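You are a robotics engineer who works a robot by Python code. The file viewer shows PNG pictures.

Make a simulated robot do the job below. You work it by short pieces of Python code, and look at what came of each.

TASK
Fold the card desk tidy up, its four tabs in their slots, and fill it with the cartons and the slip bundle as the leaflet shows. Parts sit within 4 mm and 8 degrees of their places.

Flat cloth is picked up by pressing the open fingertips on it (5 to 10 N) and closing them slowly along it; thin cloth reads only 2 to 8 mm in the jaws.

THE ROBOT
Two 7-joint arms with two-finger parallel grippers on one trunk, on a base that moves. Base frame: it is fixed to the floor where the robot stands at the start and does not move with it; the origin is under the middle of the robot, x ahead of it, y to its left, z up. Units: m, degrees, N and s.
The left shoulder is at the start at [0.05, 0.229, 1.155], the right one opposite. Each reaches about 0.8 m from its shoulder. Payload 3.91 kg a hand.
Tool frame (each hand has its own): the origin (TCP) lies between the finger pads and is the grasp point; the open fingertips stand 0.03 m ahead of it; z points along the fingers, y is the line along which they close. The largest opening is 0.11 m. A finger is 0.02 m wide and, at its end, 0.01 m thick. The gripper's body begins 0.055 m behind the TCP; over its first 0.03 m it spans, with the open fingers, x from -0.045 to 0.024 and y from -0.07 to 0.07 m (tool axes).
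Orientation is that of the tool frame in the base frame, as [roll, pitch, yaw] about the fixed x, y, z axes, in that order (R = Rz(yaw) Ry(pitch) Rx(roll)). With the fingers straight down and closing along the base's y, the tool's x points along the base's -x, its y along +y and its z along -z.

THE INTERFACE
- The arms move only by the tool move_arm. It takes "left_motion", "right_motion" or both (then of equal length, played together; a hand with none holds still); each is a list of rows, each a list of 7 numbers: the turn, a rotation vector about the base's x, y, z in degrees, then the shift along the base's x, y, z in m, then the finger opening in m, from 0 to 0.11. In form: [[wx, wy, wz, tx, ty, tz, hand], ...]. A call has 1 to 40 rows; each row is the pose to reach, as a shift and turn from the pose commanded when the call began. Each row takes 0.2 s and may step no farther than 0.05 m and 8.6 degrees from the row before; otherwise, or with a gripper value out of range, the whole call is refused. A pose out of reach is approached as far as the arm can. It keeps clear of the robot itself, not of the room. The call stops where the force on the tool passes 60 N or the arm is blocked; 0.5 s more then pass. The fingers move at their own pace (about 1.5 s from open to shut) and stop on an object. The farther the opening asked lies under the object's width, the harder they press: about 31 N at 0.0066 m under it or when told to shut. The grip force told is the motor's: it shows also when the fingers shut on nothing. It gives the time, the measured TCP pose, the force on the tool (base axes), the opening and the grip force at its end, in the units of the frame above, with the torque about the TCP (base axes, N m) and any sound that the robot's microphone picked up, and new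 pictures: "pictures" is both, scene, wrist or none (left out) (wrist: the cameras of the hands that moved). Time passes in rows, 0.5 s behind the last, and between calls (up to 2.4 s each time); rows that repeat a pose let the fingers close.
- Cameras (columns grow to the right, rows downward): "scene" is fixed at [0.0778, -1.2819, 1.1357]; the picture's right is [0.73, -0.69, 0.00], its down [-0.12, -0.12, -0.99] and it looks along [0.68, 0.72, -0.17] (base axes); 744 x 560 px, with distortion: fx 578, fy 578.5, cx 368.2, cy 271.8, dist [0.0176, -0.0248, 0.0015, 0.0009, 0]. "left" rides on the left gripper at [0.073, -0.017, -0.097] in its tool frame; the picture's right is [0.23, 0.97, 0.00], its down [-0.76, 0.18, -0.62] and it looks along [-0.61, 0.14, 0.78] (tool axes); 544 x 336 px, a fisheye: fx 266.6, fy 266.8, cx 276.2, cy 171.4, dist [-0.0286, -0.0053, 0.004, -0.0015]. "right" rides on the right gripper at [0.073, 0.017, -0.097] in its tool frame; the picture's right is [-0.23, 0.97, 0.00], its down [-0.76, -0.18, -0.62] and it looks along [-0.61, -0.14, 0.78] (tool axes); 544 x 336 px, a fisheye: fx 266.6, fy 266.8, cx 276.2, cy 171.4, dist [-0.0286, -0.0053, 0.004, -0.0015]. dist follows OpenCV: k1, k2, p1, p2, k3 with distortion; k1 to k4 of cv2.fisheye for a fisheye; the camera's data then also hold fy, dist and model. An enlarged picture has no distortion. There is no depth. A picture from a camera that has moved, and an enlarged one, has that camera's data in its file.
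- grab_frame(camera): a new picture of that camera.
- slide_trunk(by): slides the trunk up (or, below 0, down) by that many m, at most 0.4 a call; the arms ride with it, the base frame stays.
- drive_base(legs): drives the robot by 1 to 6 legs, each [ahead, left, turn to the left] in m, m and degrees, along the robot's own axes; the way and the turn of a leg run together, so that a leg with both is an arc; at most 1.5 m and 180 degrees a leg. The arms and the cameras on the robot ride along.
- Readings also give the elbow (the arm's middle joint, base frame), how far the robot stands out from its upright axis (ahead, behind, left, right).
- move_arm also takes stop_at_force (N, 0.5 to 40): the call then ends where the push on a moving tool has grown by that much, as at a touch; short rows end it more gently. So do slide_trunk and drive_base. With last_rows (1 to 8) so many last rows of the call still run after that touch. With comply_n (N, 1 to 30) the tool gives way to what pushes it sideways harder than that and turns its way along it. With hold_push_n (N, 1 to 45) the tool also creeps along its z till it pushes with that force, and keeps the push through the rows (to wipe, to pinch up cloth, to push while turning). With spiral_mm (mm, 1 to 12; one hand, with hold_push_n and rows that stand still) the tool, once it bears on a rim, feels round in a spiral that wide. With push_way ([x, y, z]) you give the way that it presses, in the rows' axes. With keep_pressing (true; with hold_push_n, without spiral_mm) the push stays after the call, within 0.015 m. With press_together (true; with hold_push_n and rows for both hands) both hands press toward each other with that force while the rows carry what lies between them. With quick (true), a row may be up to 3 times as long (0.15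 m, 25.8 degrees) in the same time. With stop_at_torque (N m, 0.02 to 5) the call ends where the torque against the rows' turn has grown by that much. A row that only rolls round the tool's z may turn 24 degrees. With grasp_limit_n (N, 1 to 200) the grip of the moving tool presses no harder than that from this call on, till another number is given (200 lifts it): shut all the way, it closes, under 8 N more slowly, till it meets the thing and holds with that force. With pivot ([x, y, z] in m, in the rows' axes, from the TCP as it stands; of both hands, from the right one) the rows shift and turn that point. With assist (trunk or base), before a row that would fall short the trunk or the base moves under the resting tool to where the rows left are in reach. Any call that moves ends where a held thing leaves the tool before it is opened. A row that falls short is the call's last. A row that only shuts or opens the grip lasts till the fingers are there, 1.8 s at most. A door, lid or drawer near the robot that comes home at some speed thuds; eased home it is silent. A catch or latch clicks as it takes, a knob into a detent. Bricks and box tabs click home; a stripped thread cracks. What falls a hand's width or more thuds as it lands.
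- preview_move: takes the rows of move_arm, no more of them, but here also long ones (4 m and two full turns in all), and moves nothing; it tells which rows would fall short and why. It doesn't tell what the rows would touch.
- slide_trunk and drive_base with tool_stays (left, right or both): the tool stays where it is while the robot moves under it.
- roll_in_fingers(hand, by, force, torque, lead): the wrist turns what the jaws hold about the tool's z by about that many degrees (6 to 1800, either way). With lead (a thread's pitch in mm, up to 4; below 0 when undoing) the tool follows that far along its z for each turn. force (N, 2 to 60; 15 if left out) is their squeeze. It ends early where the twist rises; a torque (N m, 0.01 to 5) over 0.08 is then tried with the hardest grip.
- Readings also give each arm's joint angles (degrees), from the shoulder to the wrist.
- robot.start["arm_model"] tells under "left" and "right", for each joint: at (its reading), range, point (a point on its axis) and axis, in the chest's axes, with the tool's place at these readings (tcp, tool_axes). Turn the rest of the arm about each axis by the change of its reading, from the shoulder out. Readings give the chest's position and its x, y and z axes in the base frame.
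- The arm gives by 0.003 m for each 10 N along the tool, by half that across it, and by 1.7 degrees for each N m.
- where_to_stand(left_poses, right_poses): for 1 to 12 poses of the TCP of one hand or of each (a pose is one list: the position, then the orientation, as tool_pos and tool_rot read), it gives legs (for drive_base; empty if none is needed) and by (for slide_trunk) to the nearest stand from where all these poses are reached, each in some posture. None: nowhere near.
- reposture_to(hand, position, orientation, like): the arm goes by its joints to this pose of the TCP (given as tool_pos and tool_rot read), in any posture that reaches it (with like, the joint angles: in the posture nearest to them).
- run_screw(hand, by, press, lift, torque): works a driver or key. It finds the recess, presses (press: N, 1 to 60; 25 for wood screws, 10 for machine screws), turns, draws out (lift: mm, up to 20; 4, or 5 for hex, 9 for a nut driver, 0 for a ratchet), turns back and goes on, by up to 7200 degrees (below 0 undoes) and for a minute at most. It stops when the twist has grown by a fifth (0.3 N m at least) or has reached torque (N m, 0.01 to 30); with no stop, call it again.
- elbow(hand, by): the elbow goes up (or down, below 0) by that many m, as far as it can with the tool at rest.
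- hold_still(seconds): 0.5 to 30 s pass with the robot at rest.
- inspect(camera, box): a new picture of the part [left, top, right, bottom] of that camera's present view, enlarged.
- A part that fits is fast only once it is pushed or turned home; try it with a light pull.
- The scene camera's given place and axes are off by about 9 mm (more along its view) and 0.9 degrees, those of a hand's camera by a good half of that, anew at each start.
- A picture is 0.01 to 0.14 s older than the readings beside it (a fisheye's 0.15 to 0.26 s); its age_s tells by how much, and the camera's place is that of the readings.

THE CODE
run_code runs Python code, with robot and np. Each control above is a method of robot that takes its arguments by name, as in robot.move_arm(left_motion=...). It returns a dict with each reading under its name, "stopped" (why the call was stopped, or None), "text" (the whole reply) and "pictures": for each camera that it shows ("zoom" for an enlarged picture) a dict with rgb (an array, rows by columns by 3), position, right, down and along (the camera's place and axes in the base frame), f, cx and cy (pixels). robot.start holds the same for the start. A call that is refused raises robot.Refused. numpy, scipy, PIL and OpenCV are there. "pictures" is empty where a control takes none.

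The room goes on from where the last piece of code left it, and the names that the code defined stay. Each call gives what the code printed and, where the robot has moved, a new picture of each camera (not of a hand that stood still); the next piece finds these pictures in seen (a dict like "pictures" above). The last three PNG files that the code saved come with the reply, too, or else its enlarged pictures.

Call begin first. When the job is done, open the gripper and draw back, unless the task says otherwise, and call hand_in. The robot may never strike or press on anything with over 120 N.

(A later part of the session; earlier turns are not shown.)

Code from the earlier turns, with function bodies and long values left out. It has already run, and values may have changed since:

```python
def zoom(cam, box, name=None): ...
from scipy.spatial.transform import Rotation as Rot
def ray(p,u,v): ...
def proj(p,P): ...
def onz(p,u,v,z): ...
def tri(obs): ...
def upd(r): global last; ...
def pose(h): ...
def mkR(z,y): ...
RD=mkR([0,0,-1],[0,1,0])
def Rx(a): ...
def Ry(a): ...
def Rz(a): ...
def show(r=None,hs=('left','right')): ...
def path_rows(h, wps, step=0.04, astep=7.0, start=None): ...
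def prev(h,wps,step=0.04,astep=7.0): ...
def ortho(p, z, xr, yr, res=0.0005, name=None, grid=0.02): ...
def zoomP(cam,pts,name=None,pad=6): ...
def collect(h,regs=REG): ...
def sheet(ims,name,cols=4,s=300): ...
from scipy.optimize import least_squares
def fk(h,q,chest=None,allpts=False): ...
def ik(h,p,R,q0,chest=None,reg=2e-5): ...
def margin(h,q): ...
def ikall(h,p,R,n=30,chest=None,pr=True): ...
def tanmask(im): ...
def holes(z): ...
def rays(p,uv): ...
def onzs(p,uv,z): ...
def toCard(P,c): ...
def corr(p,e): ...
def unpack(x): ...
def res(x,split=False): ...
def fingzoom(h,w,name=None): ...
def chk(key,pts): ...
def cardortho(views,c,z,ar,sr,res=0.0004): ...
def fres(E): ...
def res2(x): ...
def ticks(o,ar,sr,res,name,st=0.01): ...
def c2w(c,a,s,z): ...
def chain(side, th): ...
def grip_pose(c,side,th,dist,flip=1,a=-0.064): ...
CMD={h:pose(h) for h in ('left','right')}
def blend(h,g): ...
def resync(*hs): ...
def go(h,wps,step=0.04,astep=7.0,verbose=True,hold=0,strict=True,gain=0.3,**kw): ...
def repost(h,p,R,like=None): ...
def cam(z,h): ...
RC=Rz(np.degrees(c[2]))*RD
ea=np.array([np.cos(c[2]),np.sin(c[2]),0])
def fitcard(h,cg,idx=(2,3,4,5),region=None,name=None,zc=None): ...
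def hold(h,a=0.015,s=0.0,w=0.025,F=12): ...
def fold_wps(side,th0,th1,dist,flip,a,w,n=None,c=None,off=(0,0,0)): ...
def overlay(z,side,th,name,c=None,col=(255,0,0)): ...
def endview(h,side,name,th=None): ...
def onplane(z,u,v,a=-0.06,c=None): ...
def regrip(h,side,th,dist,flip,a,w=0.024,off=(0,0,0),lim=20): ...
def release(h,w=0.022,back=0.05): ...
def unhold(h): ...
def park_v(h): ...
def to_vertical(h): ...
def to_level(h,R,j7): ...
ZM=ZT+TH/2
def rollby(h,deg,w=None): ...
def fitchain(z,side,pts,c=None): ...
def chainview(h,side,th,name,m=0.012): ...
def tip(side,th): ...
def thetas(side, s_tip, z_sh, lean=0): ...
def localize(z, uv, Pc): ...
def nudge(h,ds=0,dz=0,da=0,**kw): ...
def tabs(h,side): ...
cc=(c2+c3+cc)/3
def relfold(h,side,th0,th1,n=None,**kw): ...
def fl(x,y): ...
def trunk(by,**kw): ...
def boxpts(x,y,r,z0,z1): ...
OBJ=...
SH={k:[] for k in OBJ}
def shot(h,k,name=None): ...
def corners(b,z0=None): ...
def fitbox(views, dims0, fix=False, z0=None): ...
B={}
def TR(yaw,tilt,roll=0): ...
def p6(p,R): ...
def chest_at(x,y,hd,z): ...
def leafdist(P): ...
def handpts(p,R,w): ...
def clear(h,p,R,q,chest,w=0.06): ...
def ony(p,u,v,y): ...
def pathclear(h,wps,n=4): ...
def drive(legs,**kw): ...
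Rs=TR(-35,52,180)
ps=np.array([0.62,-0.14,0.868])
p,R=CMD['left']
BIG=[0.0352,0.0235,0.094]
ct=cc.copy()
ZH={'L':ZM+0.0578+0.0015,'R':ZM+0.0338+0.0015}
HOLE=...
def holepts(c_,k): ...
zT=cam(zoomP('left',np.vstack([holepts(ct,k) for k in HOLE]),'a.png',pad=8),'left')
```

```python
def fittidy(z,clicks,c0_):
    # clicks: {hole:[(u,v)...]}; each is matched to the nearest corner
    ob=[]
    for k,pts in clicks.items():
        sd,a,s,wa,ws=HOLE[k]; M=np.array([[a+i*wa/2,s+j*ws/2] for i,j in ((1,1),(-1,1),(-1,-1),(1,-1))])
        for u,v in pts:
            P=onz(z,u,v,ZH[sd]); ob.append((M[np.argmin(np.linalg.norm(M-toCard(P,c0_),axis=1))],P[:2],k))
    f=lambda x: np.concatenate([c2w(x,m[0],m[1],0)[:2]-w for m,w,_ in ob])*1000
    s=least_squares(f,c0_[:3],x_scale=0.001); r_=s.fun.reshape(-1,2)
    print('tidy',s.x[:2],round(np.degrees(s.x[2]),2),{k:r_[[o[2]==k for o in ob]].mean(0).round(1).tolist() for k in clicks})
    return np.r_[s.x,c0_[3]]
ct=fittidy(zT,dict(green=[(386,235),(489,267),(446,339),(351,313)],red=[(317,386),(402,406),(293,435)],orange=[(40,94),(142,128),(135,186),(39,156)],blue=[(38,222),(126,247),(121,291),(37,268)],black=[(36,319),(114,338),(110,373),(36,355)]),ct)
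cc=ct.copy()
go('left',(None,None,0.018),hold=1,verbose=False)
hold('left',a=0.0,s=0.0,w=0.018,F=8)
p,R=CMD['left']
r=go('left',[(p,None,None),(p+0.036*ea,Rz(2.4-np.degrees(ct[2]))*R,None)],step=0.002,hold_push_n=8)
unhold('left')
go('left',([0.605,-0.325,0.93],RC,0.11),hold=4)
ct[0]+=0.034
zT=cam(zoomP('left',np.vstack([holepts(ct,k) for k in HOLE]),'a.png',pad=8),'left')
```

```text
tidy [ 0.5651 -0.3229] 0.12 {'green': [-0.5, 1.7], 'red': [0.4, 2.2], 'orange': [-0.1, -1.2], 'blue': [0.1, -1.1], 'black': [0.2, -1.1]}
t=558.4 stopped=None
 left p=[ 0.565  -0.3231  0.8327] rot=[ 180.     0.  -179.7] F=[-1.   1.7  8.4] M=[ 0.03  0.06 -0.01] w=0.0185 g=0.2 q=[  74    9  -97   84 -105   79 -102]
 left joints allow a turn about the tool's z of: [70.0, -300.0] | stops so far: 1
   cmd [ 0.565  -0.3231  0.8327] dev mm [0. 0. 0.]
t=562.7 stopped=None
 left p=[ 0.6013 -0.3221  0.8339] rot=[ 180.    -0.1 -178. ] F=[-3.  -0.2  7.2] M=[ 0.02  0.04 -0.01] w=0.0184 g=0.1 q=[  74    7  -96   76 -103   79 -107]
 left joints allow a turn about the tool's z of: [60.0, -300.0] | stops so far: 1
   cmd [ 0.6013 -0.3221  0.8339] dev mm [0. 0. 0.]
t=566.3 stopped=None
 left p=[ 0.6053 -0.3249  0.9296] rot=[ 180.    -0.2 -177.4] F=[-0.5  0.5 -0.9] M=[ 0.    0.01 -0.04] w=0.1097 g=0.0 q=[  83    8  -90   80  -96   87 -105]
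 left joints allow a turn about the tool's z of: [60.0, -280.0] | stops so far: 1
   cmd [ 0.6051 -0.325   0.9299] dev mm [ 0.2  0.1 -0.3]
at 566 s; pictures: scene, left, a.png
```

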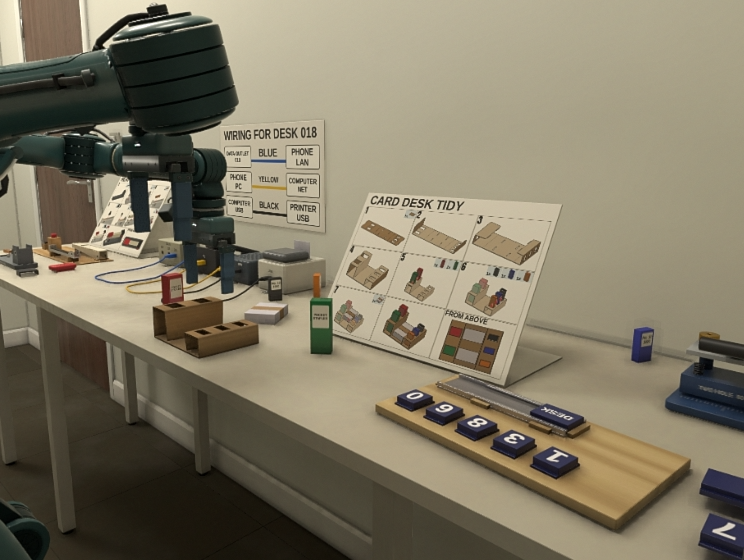

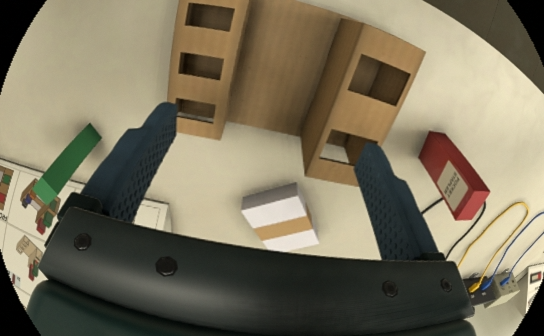

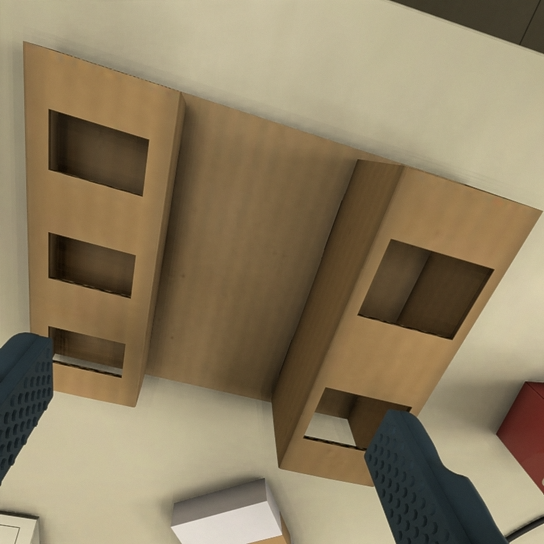

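```python
ct=fittidy(zT,dict(green=[(391,239),(495,270),(452,340),(358,315)],red=[(325,387),(411,407),(303,436)],orange=[(49,109),(149,140),(142,196),(49,168)],blue=[(49,232),(135,255),(130,298),(48,277)],black=[(48,325),(125,343),(121,377)]),ct)
b=B['red']; Rp=Rz(b[2]+90)*RD
go('left',[([0.61,-0.2,0.98],RC,0.06),([b[0],b[1],0.96],Rp,0.06)],hold=3)
zr_=shot('left','red','a.png')
print(proj(zr_,corners(b)).round().tolist())
```

```text
tidy [ 0.595  -0.3215] 1.09 {'green': [-0.4, 1.8], 'red': [0.5, 2.2], 'orange': [-0.2, -1.2], 'blue': [-0.1, -1.2], 'black': [0.4, -1.4]}
t=570.7 stopped=None
 left p=[ 0.6205 -0.1388  0.959 ] rot=[179.7   0.1 -78.9] F=[ 0.  -0.3 -0.7] M=[ 0.02 -0.02  0.  ] w=0.0618 g=0.1 q=[ 83  37 -85  96 -95  91 -21]
 left joints allow a turn about the tool's z of: [150.0, -190.0] | stops so far: 1
   cmd [ 0.621  -0.1388  0.9597] dev mm [-0.5  0.  -0.7]
[[161.0, 216.0], [302.0, 249.0], [328.0, 151.0], [179.0, 113.0], [121.0, 398.0], [322.0, 440.0], [361.0, 313.0], [143.0, 263.0]]
at 571 s; pictures: scene, left, a.png
```

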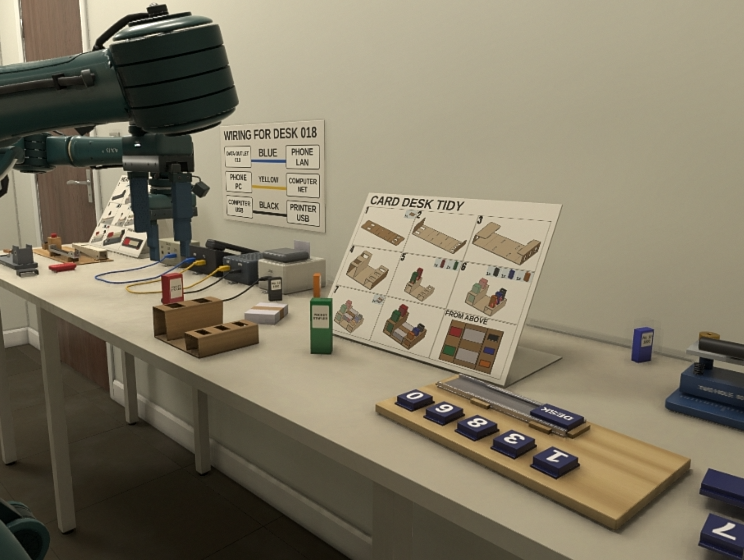

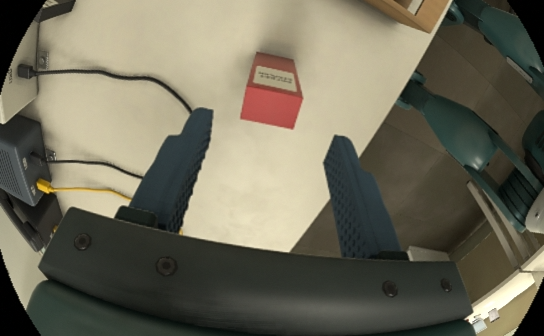

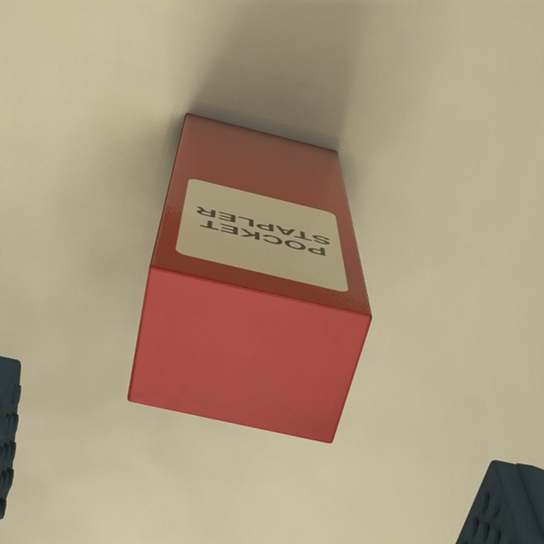

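```python
b=fitbox([(zr_,[(149,266),(373,315),(333,444),(127,400)],[(187,113),(339,151)])],BIG,fix=True)
def pick(h,p,R,w,lim=8,lift=0.02):
    r=go(h,(np.array(p,float),R,w),step=0.005,hold=2,stop_at_force=3,verbose=False)
    if r['stopped']: show(r); raise RuntimeError('touched')
    go(h,(None,None,0.0),hold=6,grasp_limit_n=lim)
    go(h,(CMD[h][0]+[0,0,lift],None,None),step=0.005,hold=2)
pick('left',[b[0],b[1],0.895],Rz(b[2]+90)*RD,0.05)
def handshot(h,dims,zt,name):
    p,R=pose(h); pts=[p+R.apply([x,y,z]) for x in(-0.02,0.02) for y in(-0.025,0.025) for z in (zt,zt+dims[2])]
    return cam(zoomP(h,pts,name,pad=0),h),pose(h)
zh,ph=handshot('left',BIG,0.0,'a.png')
```

```text
box xy [ 0.6197 -0.1392] yaw 10.9 dims [35.2 23.5 94. ] rms 0.53
t=576.5 stopped=None
 left p=[ 0.6185 -0.141   0.8938] rot=[-179.8    0.   -78.8] F=[ 0.6  0.6 -0.3] M=[ 0.01  0.02 -0.01] w=0.0359 g=8.8 q=[  77   37  -88   94 -101   85  -21]
 left joints allow a turn about the tool's z of: [150.0, -210.0] | stops so far: 1
   cmd [ 0.6195 -0.1401  0.8945] dev mm [-1.  -0.9 -0.7]
t=578.0 stopped=None
 left p=[ 0.6204 -0.1415  0.9134] rot=[-179.8    0.   -78.8] F=[ 0.9 -0.4 -0.5] M=[-0.03  0.01  0.02] w=0.0359 g=9.0 q=[ 79  37 -87  95 -99  87 -21]
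 left joints allow a turn about the tool's z of: [150.0, -190.0] | stops so far: 1
   cmd [ 0.6198 -0.1405  0.9142] dev mm [ 0.6 -1.  -0.8]
at 578 s; pictures: scene, left, a.png
```

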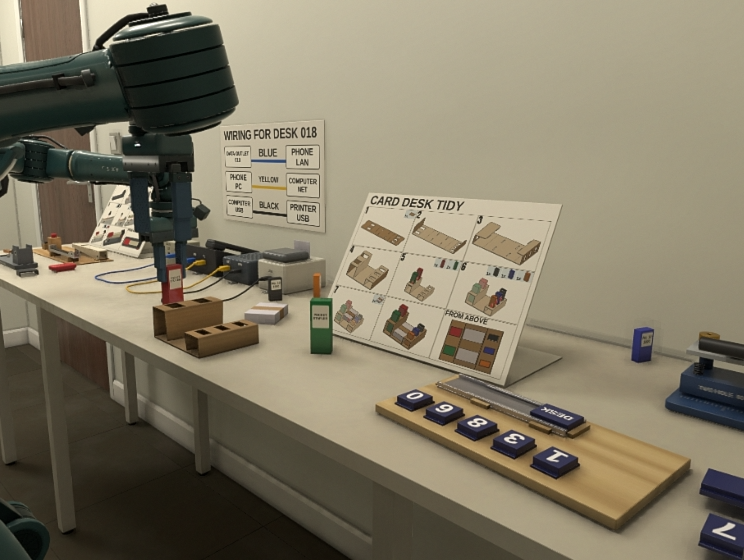

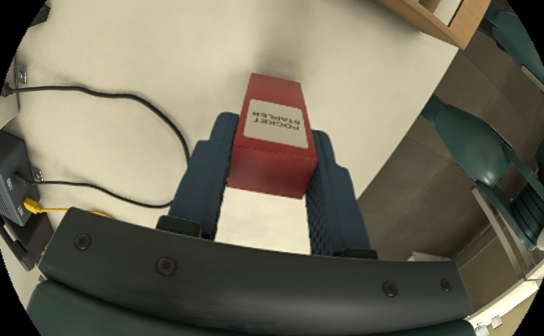

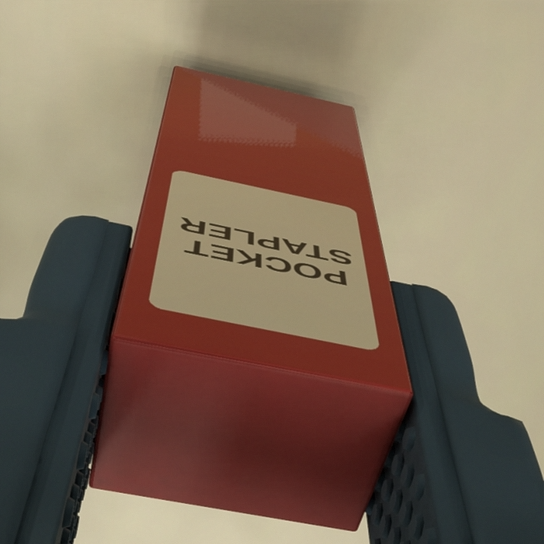

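```python
def intool(z,ph):
    p,R=ph; q=dict(z); q['position']=R.inv().apply(z['position']-p)
    for k in('right','down','along'): q[k]=R.inv().apply(z[k])
    return q
def fithand(z,ph,dims,pts,x0=None,along='y'):
    # pts: list of ((i,j,k),(u,v)); i: tool x side, j: tool y side, k: 0 top, 1 bottom
    q=intool(z,ph); dx,dy=(dims[1],dims[0]) if along=='y' else (dims[0],dims[1])
    M=np.array([[i*dx/2,j*dy/2,(k-1)*dims[2]] for (i,j,k),_ in pts]); U=np.array([u for _,u in pts],float)
    x0=np.r_[0,0,dims[2],0,0,0] if x0 is None else x0
    def f(x):
        P=Rot.from_rotvec(x[3:]).apply(M)+x[:3]; s=np.linalg.norm(P-q['position'],axis=1)[:,None]/q['f']*1000
        return np.r_[((proj(q,P)-U)*s).ravel(),(x[3:]-x0[3:])*20]
    s=least_squares(f,x0,x_scale=0.001); print('bottom centre in tool',(s.x[:3]*1000).round(1),'tilt',np.degrees(s.x[3:]).round(1),'rms %.2f'%np.sqrt(np.mean(s.fun**2))); return s.x
BIG=[0.0357,0.0235,0.094]
ih=fithand(zh,ph,BIG,[((1,-1,1),(175,66)),((1,1,1),(354,107)),((1,-1,0),(111,336)),((1,1,0),(413,395)),((-1,-1,0),(88,486)),((-1,1,0),(356,532))])
HOLE={'red':('L',0.0282,0.0586,0.0256,0.0382),'green':('L',-0.0282,0.0586,0.0256,0.0382),'black':('R',0.0369,-0.0586,0.0164,0.0315),'blue':('R',0,-0.0586,0.0164,0.0315),'orange':('R',-0.0369,-0.0586,0.0164,0.0315)}
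ct=fittidy(zT,dict(green=[(391,239),(495,270),(452,340),(358,315)],red=[(325,387),(411,407),(303,436)],orange=[(49,109),(149,140),(142,196),(49,168)],blue=[(49,232),(135,255),(130,298),(48,277)],black=[(48,325),(125,343),(121,377)]),ct)
def over(k,ih,dz,c_=None,flip=0):
    c_=ct if c_ is None else c_
    sd,a,s,_,_=HOLE[k]; Rb=Rz(np.degrees(c_[2])+flip)*RD; R=Rb*Rot.from_rotvec(ih[3:]).inv()
    return c2w(c_,a,s,ZH[sd]+dz)-R.apply(ih[:3]),R
p,R=over('red',ih,0.012)
go('left',[(np.r_[CMD['left'][0][:2],p[2]+0.02],None,None),(p+[0,0,0.02],R,None),(p,R,None)],step=0.02,astep=6,hold=4)
zi=cam(zoomP('left',np.vstack([holepts(ct,'red'),holepts(ct,'green')]),'a.png',pad=8),'left'); pi_=pose('left')
print(proj(zi,holepts(ct,'red')).round().tolist(),proj(zi,holepts(ct,'green')).round().tolist())
```

```text
bottom centre in tool [-1.8  1.1 94.4] tilt [-0.1  0.4  0.1] rms 0.07
tidy [ 0.595  -0.3218] 1.07 {'green': [-0.4, -0.2], 'red': [0.6, 0.2], 'orange': [-0.2, 0.1], 'blue': [-0.1, 0.0], 'black': [0.4, -0.1]}
t=583.5 stopped=None
 left p=[ 0.6202 -0.2623  0.9667] rot=[-180.     0.4 -178.8] F=[ 0.1 -0.4 -0.6] M=[ 0.   -0.01 -0.02] w=0.0359 g=8.7 q=[  86   18  -87   87  -95   91 -110]
 left joints allow a turn about the tool's z of: [60.0, -280.0] | stops so far: 1
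   cmd [ 0.6199 -0.2633  0.9669] dev mm [ 0.3  1.  -0.2]
[[290.0, 518.0], [324.0, 401.0], [134.0, 356.0], [113.0, 479.0]] [[374.0, 233.0], [424.0, 62.0], [195.0, -6.0], [164.0, 177.0]]
at 584 s; pictures: scene, left, a.png
```

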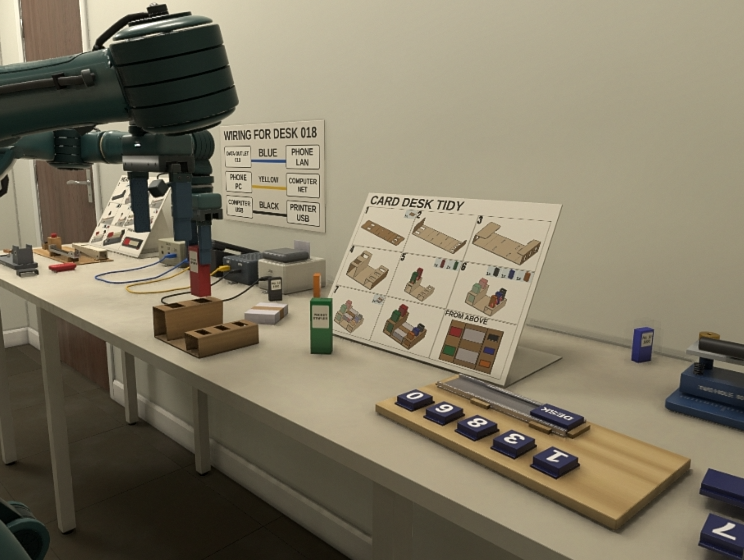

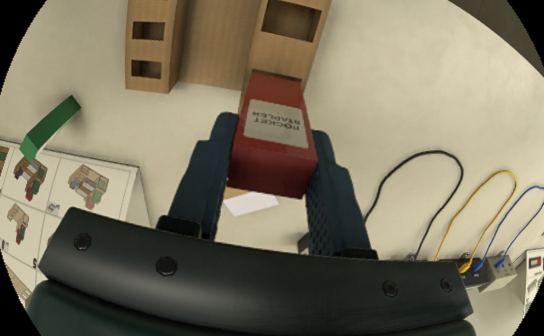

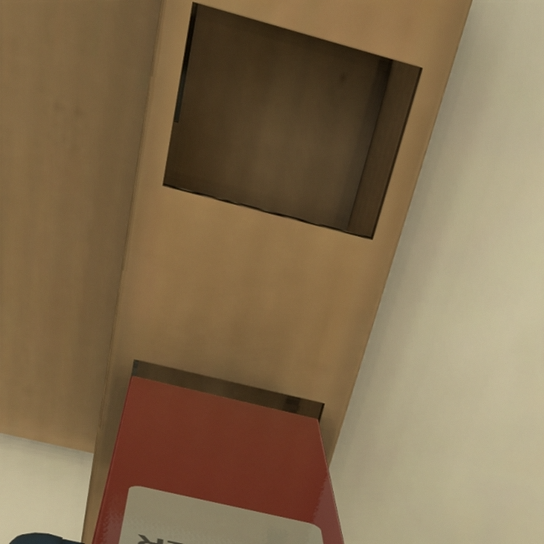

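```python
def align(h,k,z,ph,ih,clicks,dz,flip=0):
    cl=fittidy(z,clicks,ct)
    p,R=over(k,ih,dz,cl,flip); d=p-ph[0]; dR=R*ph[1].inv(); print('shift mm',(d*1000).round(1),'turn',np.degrees(dR.as_rotvec()).round(1))
    return CMD[h][0]+d, dR*CMD[h][1]
p,R=align('left','red',zi,pi_,ih,dict(green=[(193,2),(422,68),(372,239),(163,185)],red=[(134,359),(324,403)]),0.003)
r=go('left',(p,R,None),step=0.002,hold=3,gain=0,stop_at_force=2.5)
def holeshot(h,k,name,c_=None,pad=6):
    z=cam(zoomP(h,holepts(ct if c_ is None else c_,k),name,pad=pad),h); return z,pose(h)
zi,pi_=holeshot('left','red','a.png')
zoom('scene',[160,270,240,330],'b.png');
```

```text
tidy [ 0.5961 -0.3218] 1.29 {'green': [-0.2, -0.0], 'red': [0.4, 0.0]}
shift mm [ 0.4 -1.3 -8.7] turn [-0.1  0.   0.2]
t=585.3 stopped=None
 left p=[ 0.62   -0.2648  0.9587] rot=[-180.     0.4 -178.8] F=[-0.4  0.3 -0.4] M=[-0.03  0.01  0.03] w=0.0359 g=9.4 q=[  85   18  -88   87  -95   90 -110]
 left joints allow a turn about the tool's z of: [60.0, -280.0] | stops so far: 1
   cmd [ 0.6203 -0.2646  0.9582] dev mm [-0.3 -0.2  0.5]
at 585 s; pictures: scene, left, a.png, b.png
```

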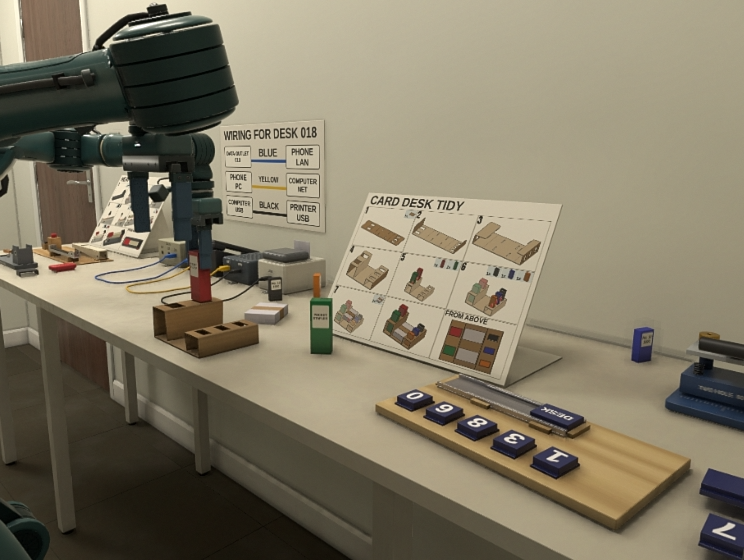

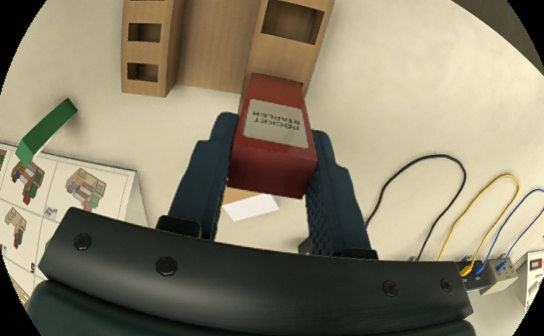

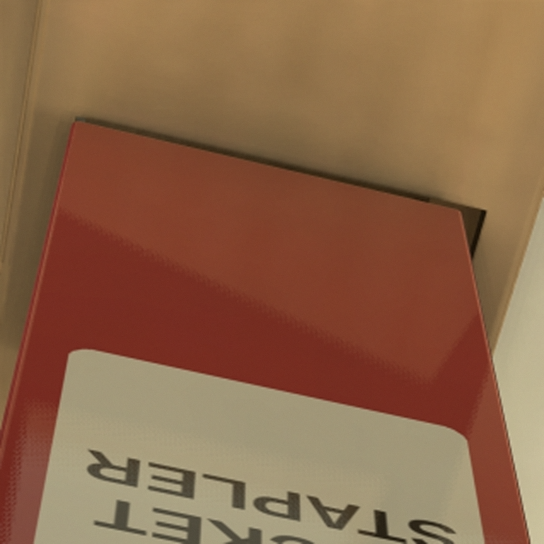

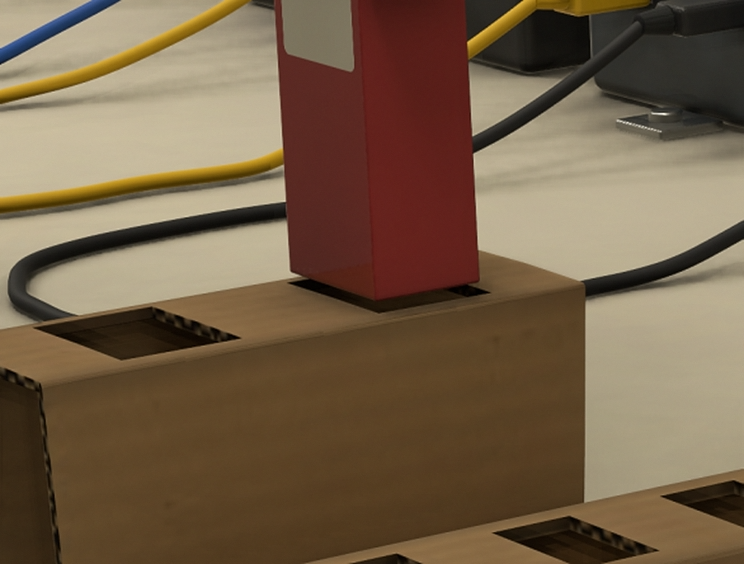

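```python
cc=ct.copy()
nudge('left',ds=0.001,da=0.0012,dz=-0.0005,hold=3,verbose=False)
zi,pi_=holeshot('left','red','a.png')
r=nudge('left',dz=-0.012,step=0.001,stop_at_force=2.5,hold=1)
zi,pi_=holeshot('left','red','b.png')
zoom('scene',[160,270,240,330],'c.png');
```

```text
t=589.4 stopped=None
 left p=[ 0.6208 -0.2618  0.9453] rot=[-180.     0.4 -178.8] F=[-0.7 -0.6 -0.3] M=[ 0.02 -0.01  0.01] w=0.0359 g=9.2 q=[  84   18  -88   86  -96   89 -111]
 left joints allow a turn about the tool's z of: [60.0, -290.0] | stops so far: 1
   cmd [ 0.6214 -0.2635  0.9457] dev mm [-0.6  1.7 -0.4]
at 589 s; pictures: scene, left, a.png, b.png, c.png
```

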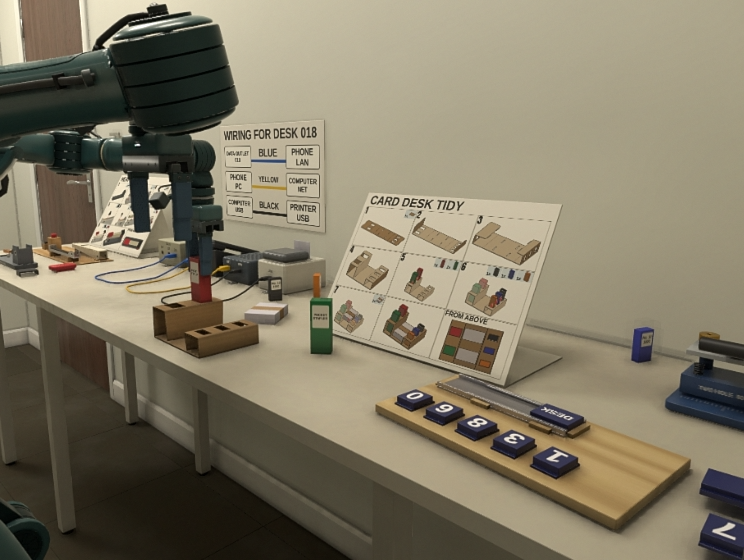

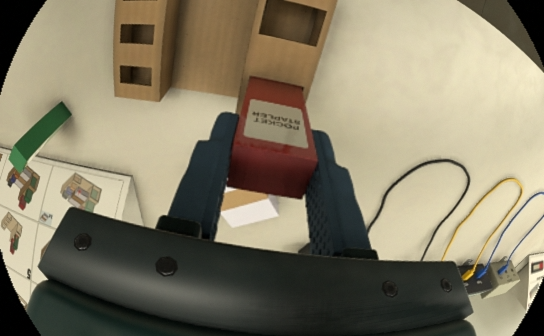

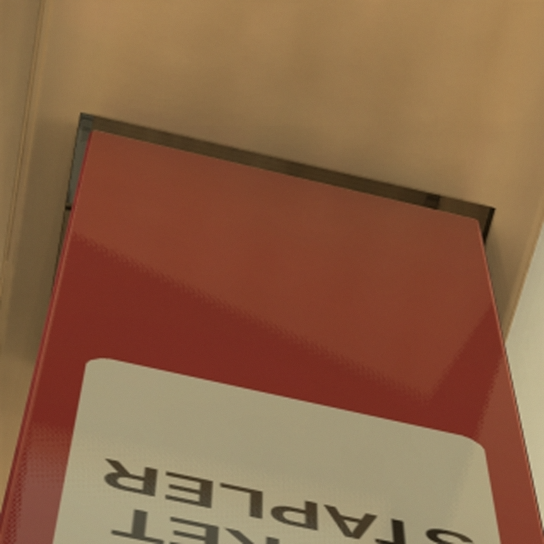

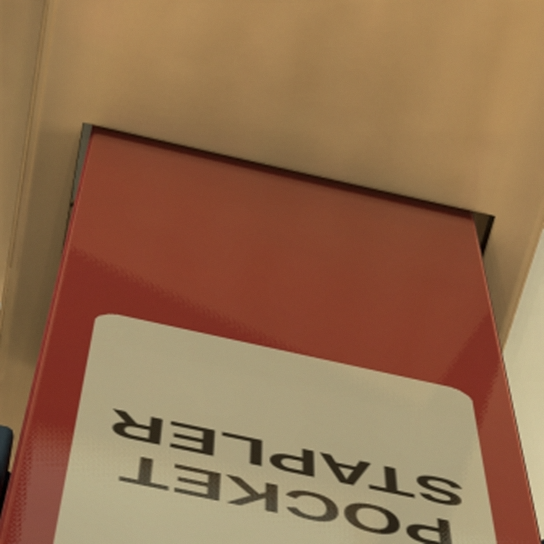

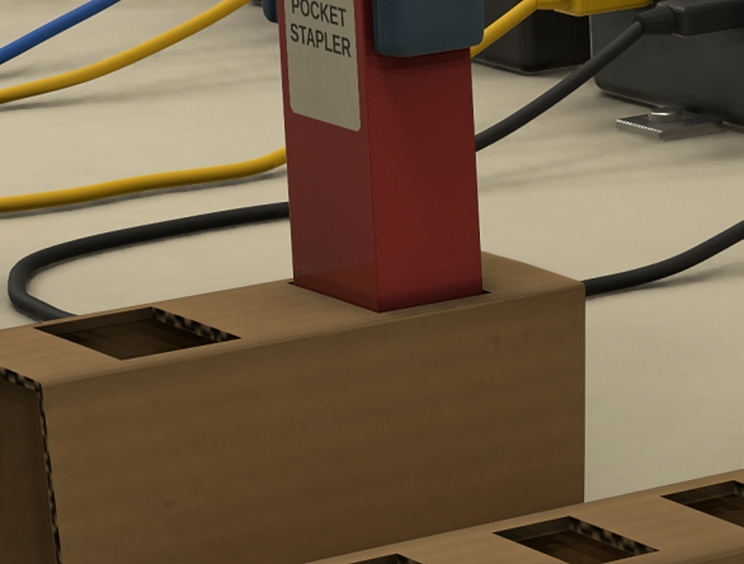

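```python
nudge('left',ds=0.0003,dz=-0.043,step=0.003,stop_at_force=2.5,hold=1)
r=nudge('left',dz=-0.010,step=0.0007,stop_at_force=2.5)
zoom('scene',[160,270,240,330],'a.png')
if r['stopped'] and abs(pose('left')[0][2]-0.8972)<0.003:
    go('left',(None,None,0.05),hold=2,verbose=False)
    go('left',(CMD['left'][0]+[0,0,0.06],None,None),step=0.01,hold=2)
```

```text
t=592.8 stopped=None
 left p=[ 0.6214 -0.2629  0.901 ] rot=[-180.     0.4 -178.8] F=[ 0.7 -0.1 -0.2] M=[ 0.   -0.02 -0.01] w=0.0359 g=8.6 q=[  80   17  -91   84 -100   85 -112]
 left joints allow a turn about the tool's z of: [60.0, -300.0] | stops so far: 1
   cmd [ 0.6214 -0.2632  0.9027] dev mm [-0.   0.3 -1.7]
t=595.7 stopped=stopped in row 12 (left hand): the force on the tool changed by as much as was asked; the commanded pose now lies on the row's line, as far along as the tool got
 left p=[ 0.6213 -0.2632  0.8968] rot=[-180.     0.4 -178.8] F=[-0.2  1.3  0.5] M=[ 0.07  0.04 -0.03] w=0.0359 g=8.7 q=[  80   17  -91   84 -100   85 -112]
 left joints allow a turn about the tool's z of: [60.0, -290.0] | stops so far: 1 | stopped in row 12 (left hand): the force on the tool changed by as much as was asked; the commanded pose now lies on the row's line, as far along as the tool got
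   cmd [ 0.6213 -0.2632  0.8968] dev mm [0. 0. 0.]
t=598.6 stopped=None
 left p=[ 0.6209 -0.2631  0.9589] rot=[-180.     0.4 -178.8] F=[ 0.5 -1.1  0.2] M=[ 0.03 -0.01  0.03] w=0.0496 g=0.1 q=[  85   18  -88   86  -95   90 -111]
 left joints allow a turn about the tool's z of: [60.0, -290.0] | stops so far: 1
   cmd [ 0.6212 -0.2632  0.9574] dev mm [-0.3  0.1  1.5]
at 599 s; pictures: scene, left, a.png
```

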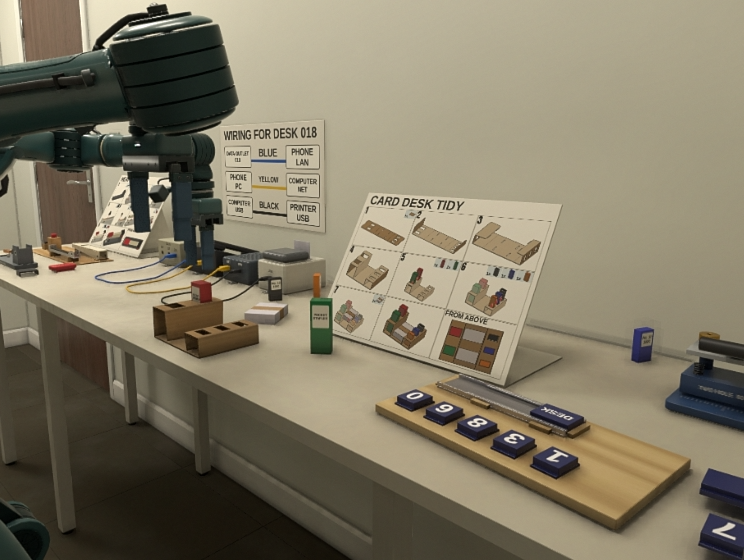

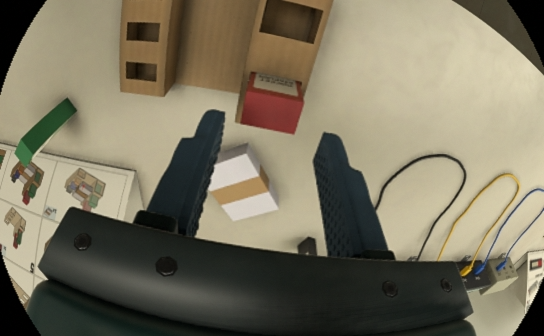

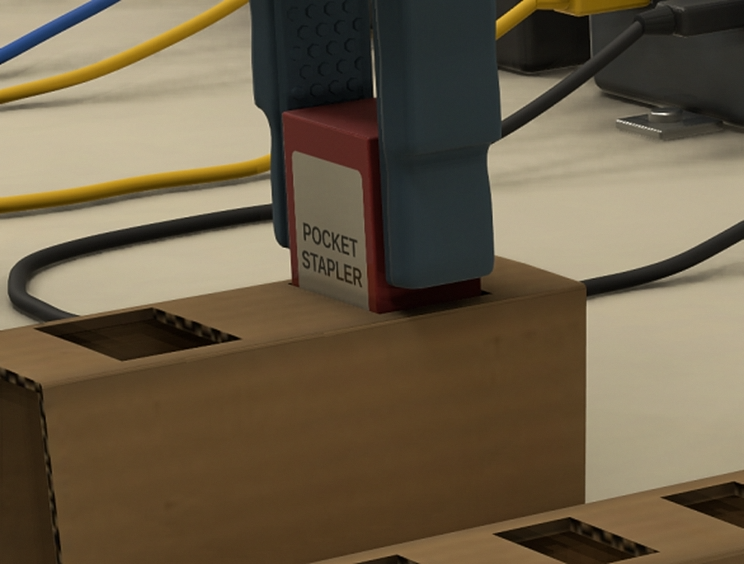

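```python
go('left',[([0.60,-0.2,1.0],RD,0.05),([0.52,0.0,1.03],RD,0.05)],verbose=False)
b=B['green']; Rp=Rz(b[2]-90)*RD
wp=[([0.58,-0.54,1.03],Rz(-70)*RD,0.06),([b[0],b[1],0.99],Rp,0.06),([b[0],b[1],0.96],Rp,0.06)]
pathclear('right',wp+[([b[0],b[1],0.895],Rp,0.06)])
go('right',wp,hold=3)
OBJ['green']=(b[0],b[1],0.026,0.90)
zr_=shot('right','green','a.png')
print(proj(zr_,corners(b)).round().tolist())
```

```text
min fore,wrist,hand,low,wall [0.155 0.112 0.052 0.065 0.287] ik 0.0
t=605.8 stopped=None
 right p=[ 0.7121 -0.5152  0.9589] rot=[-179.9    0.2   41.9] F=[-0.1  0.2  0.2] M=[ 0.    0.   -0.01] w=0.0594 g=0.0 q=[ 88  34 -92  71 -90  87  -5]
 right joints allow a turn about the tool's z of: [170.0, -160.0] | stops so far: 1
   cmd [ 0.7124 -0.5163  0.9597] dev mm [-0.3  1.1 -0.8]
[[335.0, 92.0], [180.0, 132.0], [207.0, 234.0], [353.0, 199.0], [378.0, 243.0], [150.0, 296.0], [190.0, 428.0], [400.0, 384.0]]
at 606 s; pictures: scene, right, left, a.png
```

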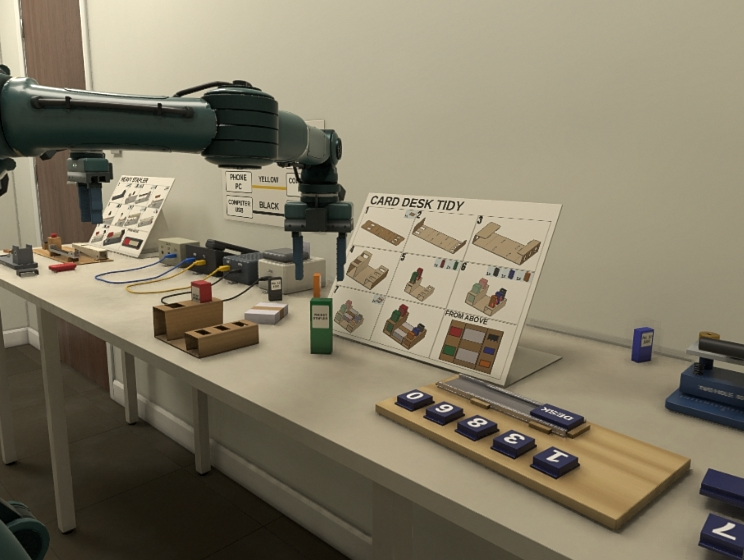

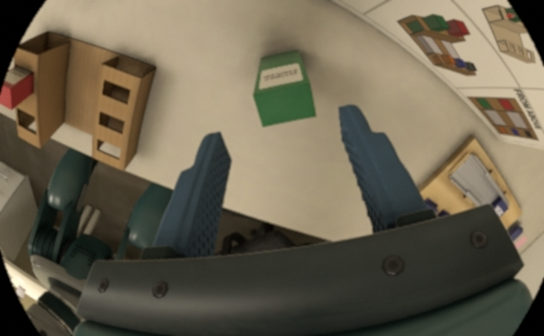

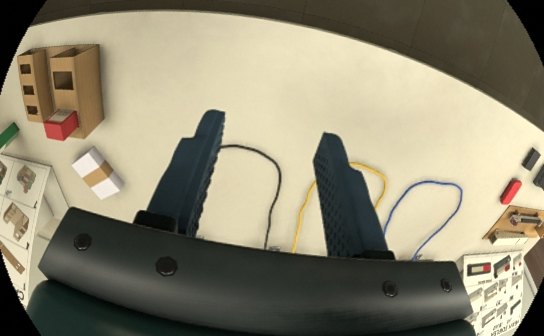

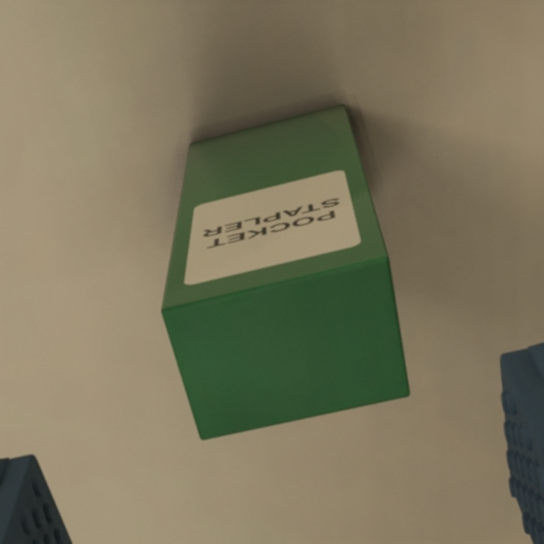

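```python
b=fitbox([(zr_,[(162,309),(388,256),(410,396),(201,440)],[(190,143),(345,104)])],BIG,fix=True)
pick('right',[b[0],b[1],0.895],Rz(b[2]-90)*RD,0.05)
zh,ph=handshot('right',BIG,0.0,'a.png')
```

```text
box xy [ 0.7115 -0.5194] yaw -48.0 dims [35.7 23.5 94. ] rms 0.41
t=611.6 stopped=None
 right p=[ 0.7112 -0.5191  0.8954] rot=[-179.9   -0.1   42.1] F=[ 1.2 -0.1  0.5] M=[-0.01 -0.01  0.02] w=0.0360 g=9.1 q=[ 82  33 -93  69 -94  80  -6]
 right joints allow a turn about the tool's z of: [180.0, -160.0] | stops so far: 1
   cmd [ 0.7114 -0.5192  0.8952] dev mm [-0.2  0.1  0.2]
t=613.1 stopped=None
 right p=[ 0.7108 -0.521   0.9152] rot=[-179.8   -0.2   42.1] F=[ 0.2  0.2 -0.4] M=[ 0.02  0.02 -0.02] w=0.0360 g=8.7 q=[ 84  34 -92  70 -93  82  -6]
 right joints allow a turn about the tool's z of: [170.0, -160.0] | stops so far: 1
   cmd [ 0.7112 -0.5198  0.9152] dev mm [-0.4 -1.2 -0. ]
at 613 s; pictures: scene, right, a.png
```

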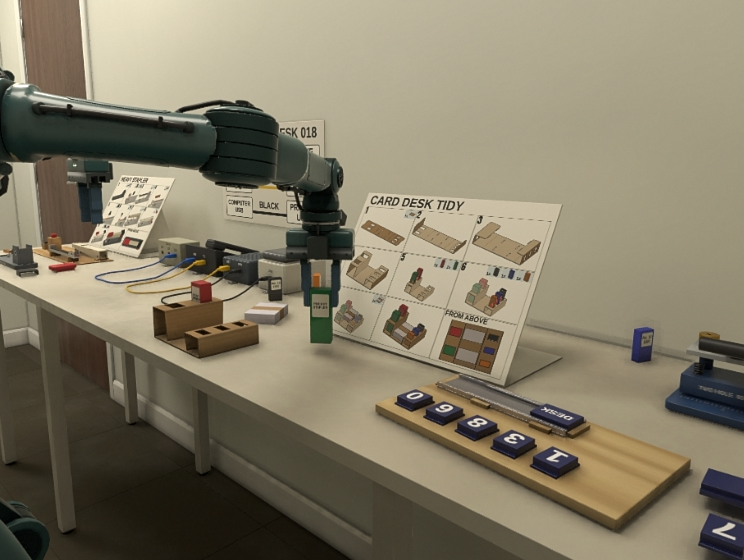

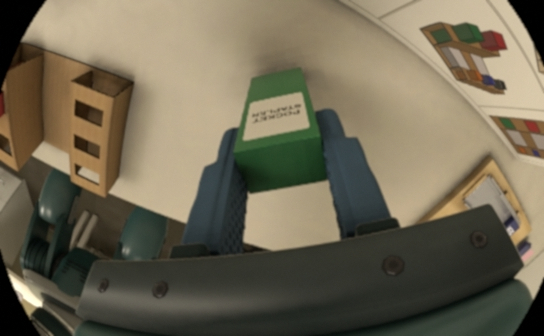

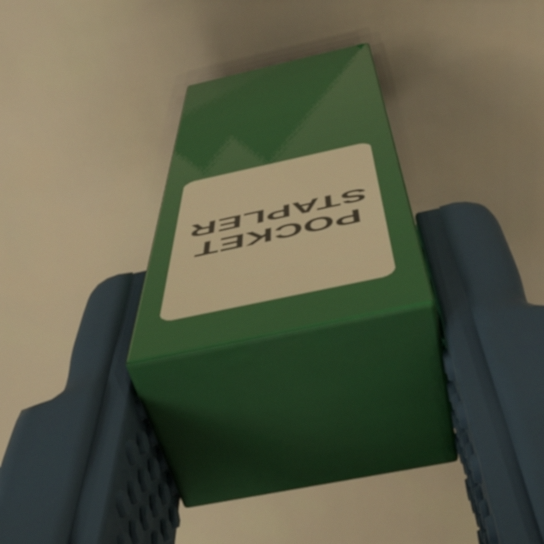

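```python
ih=fithand(zh,ph,BIG,[((1,-1,1),(187,86)),((1,1,1),(368,42)),((1,-1,0),(126,364)),((1,1,0),(434,303)),((-1,-1,0),(185,507)),((-1,1,0),(458,460))])
ct[0]=0.5962
p,R=over('green',ih,0.008)
go('right',[([0.69,-0.52,1.01],None,None),([0.60,-0.42,1.01],Rz(-65)*RD,None),(np.r_[p[:2],1.01],R,None)],step=0.02,astep=6,verbose=False)
go('right',(p,R,None),step=0.01,hold=4)
zi=cam(zoomP('right',np.vstack([holepts(ct,'green'),[c2w(ct,-0.06,s,ZH['L']) for s in (0.035,0.083)]]),'a.png',pad=6),'right'); pi_=pose('right')
print(proj(zi,holepts(ct,'green')).round().tolist())
zoom('scene',[150,275,230,335],'b.png');
```

```text
bottom centre in tool [-0.7 -0.8 96.3] tilt [-0.4 -0.1  0. ] rms 0.04
t=621.5 stopped=None
 right p=[ 0.5651 -0.2612  0.9635] rot=[-179.7   -0.1 -178.6] F=[ 0.1  0.8 -0.6] M=[0.01 0.02 0.  ] w=0.0360 g=8.7 q=[  89    9  -92   90  -91   88 -100]
 right joints allow a turn about the tool's z of: [270.0, -70.0] | stops so far: 1
   cmd [ 0.566  -0.262   0.9645] dev mm [-0.9  0.8 -1. ]
[[514.0, 429.0], [477.0, 213.0], [146.0, 292.0], [207.0, 496.0]]
at 622 s; pictures: scene, right, a.png, b.png
```

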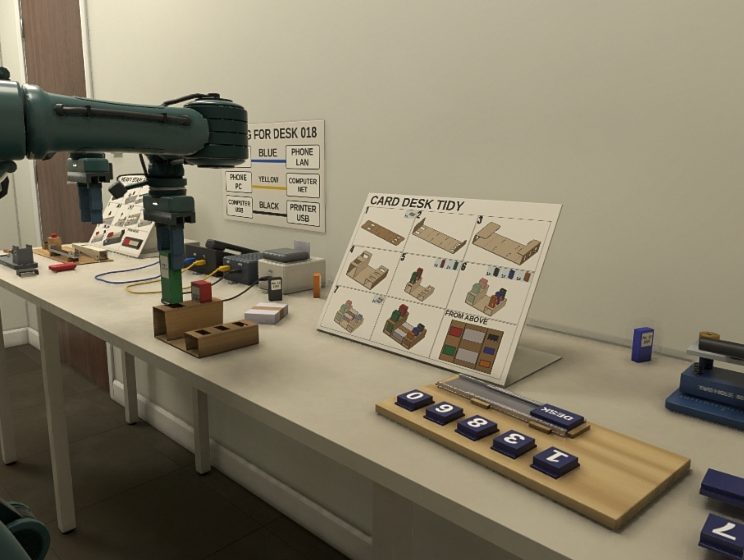

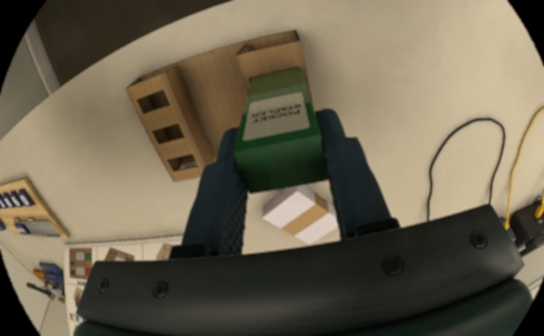

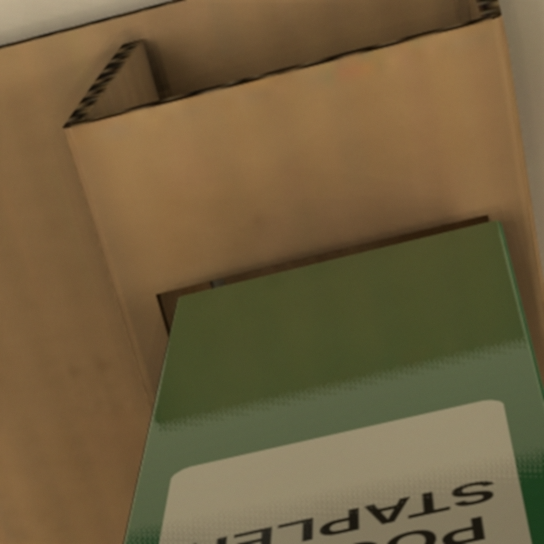

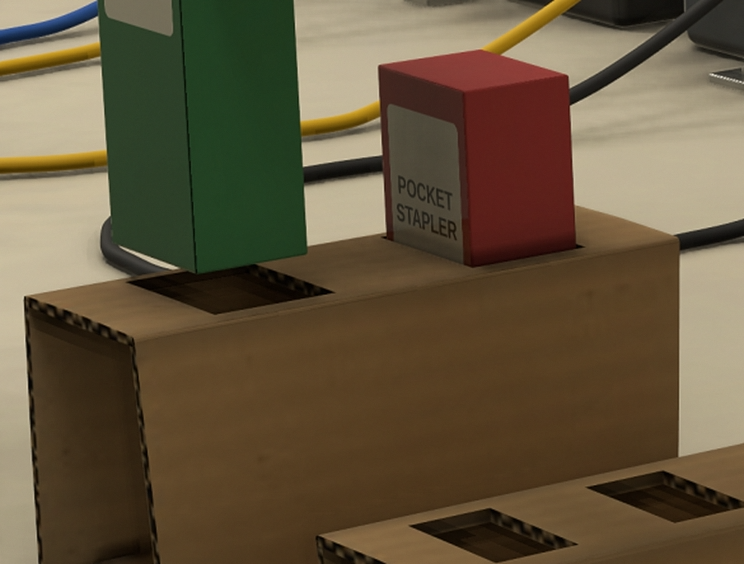

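```python
p,R=align('right','green',zi,pi_,ih,dict(green=[(156,294),(489,215)]),0.0025)
r=go('right',(p,R,None),step=0.002,hold=3,gain=0,stop_at_force=2.5)
zi,pi_=holeshot('right','green','a.png')
zoom('scene',[150,275,230,335],'b.png');
```

```text
tidy [ 0.5967 -0.3207] 1.06 {'green': [-0.0, 0.0]}
shift mm [ 1.7 -0.1 -4.1] turn [-0.1 -0.  -0.3]
t=622.9 stopped=None
 right p=[ 0.5678 -0.2616  0.9598] rot=[-179.8   -0.1 -179.1] F=[-0.5  0.   0.5] M=[-0.01  0.    0.01] w=0.0360 g=8.5 q=[  88    9  -92   90  -92   88 -100]
 right joints allow a turn about the tool's z of: [270.0, -70.0] | stops so far: 1
   cmd [ 0.5677 -0.2621  0.9604] dev mm [ 0.1  0.5 -0.6]
at 623 s; pictures: scene, right, a.png, b.png
```

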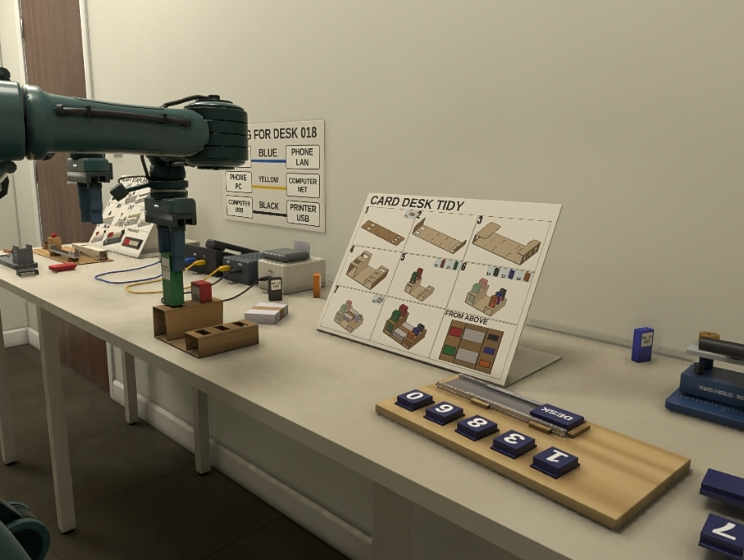

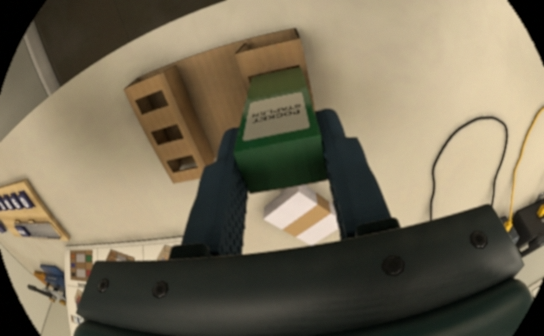

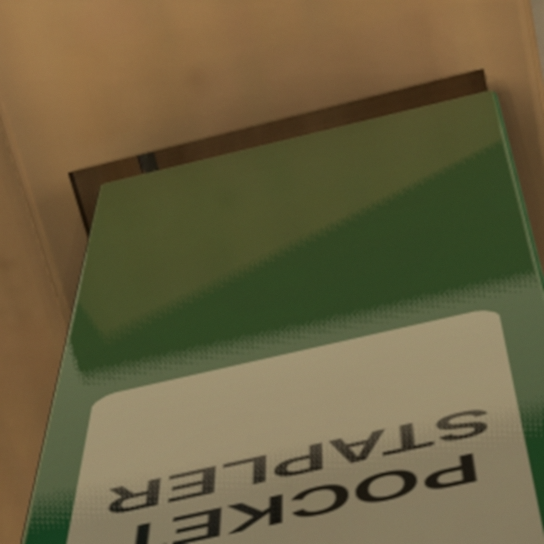

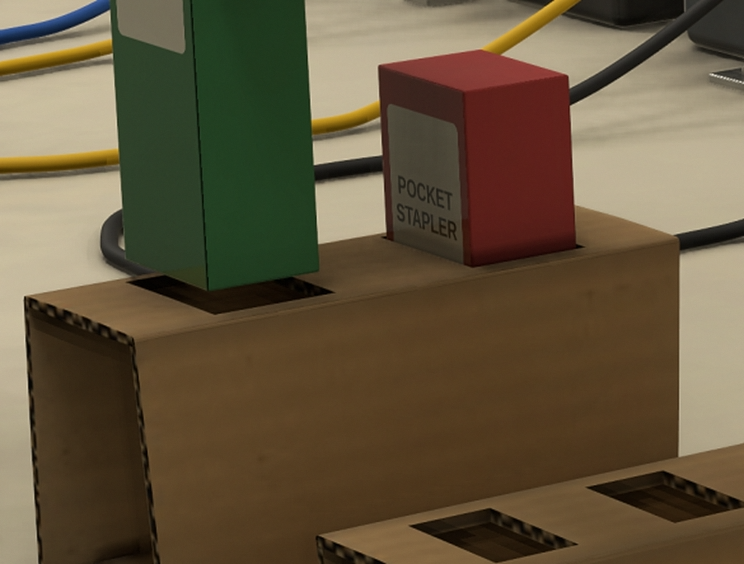

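```python
nudge('right',ds=-0.0019,da=0.0004,dz=-0.002,hold=3,stop_at_force=2.5)
zi,pi_=holeshot('right','green','a.png')
zoom('scene',[150,275,230,335],'b.png');
```

```text
t=624.3 stopped=None
 right p=[ 0.5686 -0.263   0.9578] rot=[-179.8   -0.1 -179.1] F=[-0.9 -0.7 -0.9] M=[0.01 0.02 0.  ] w=0.0360 g=8.9 q=[  88    9  -92   90  -92   88 -100]
 right joints allow a turn about the tool's z of: [270.0, -70.0] | stops so far: 1
   cmd [ 0.5681 -0.264   0.9584] dev mm [ 0.5  1.  -0.6]
at 624 s; pictures: scene, a.png, b.png
```

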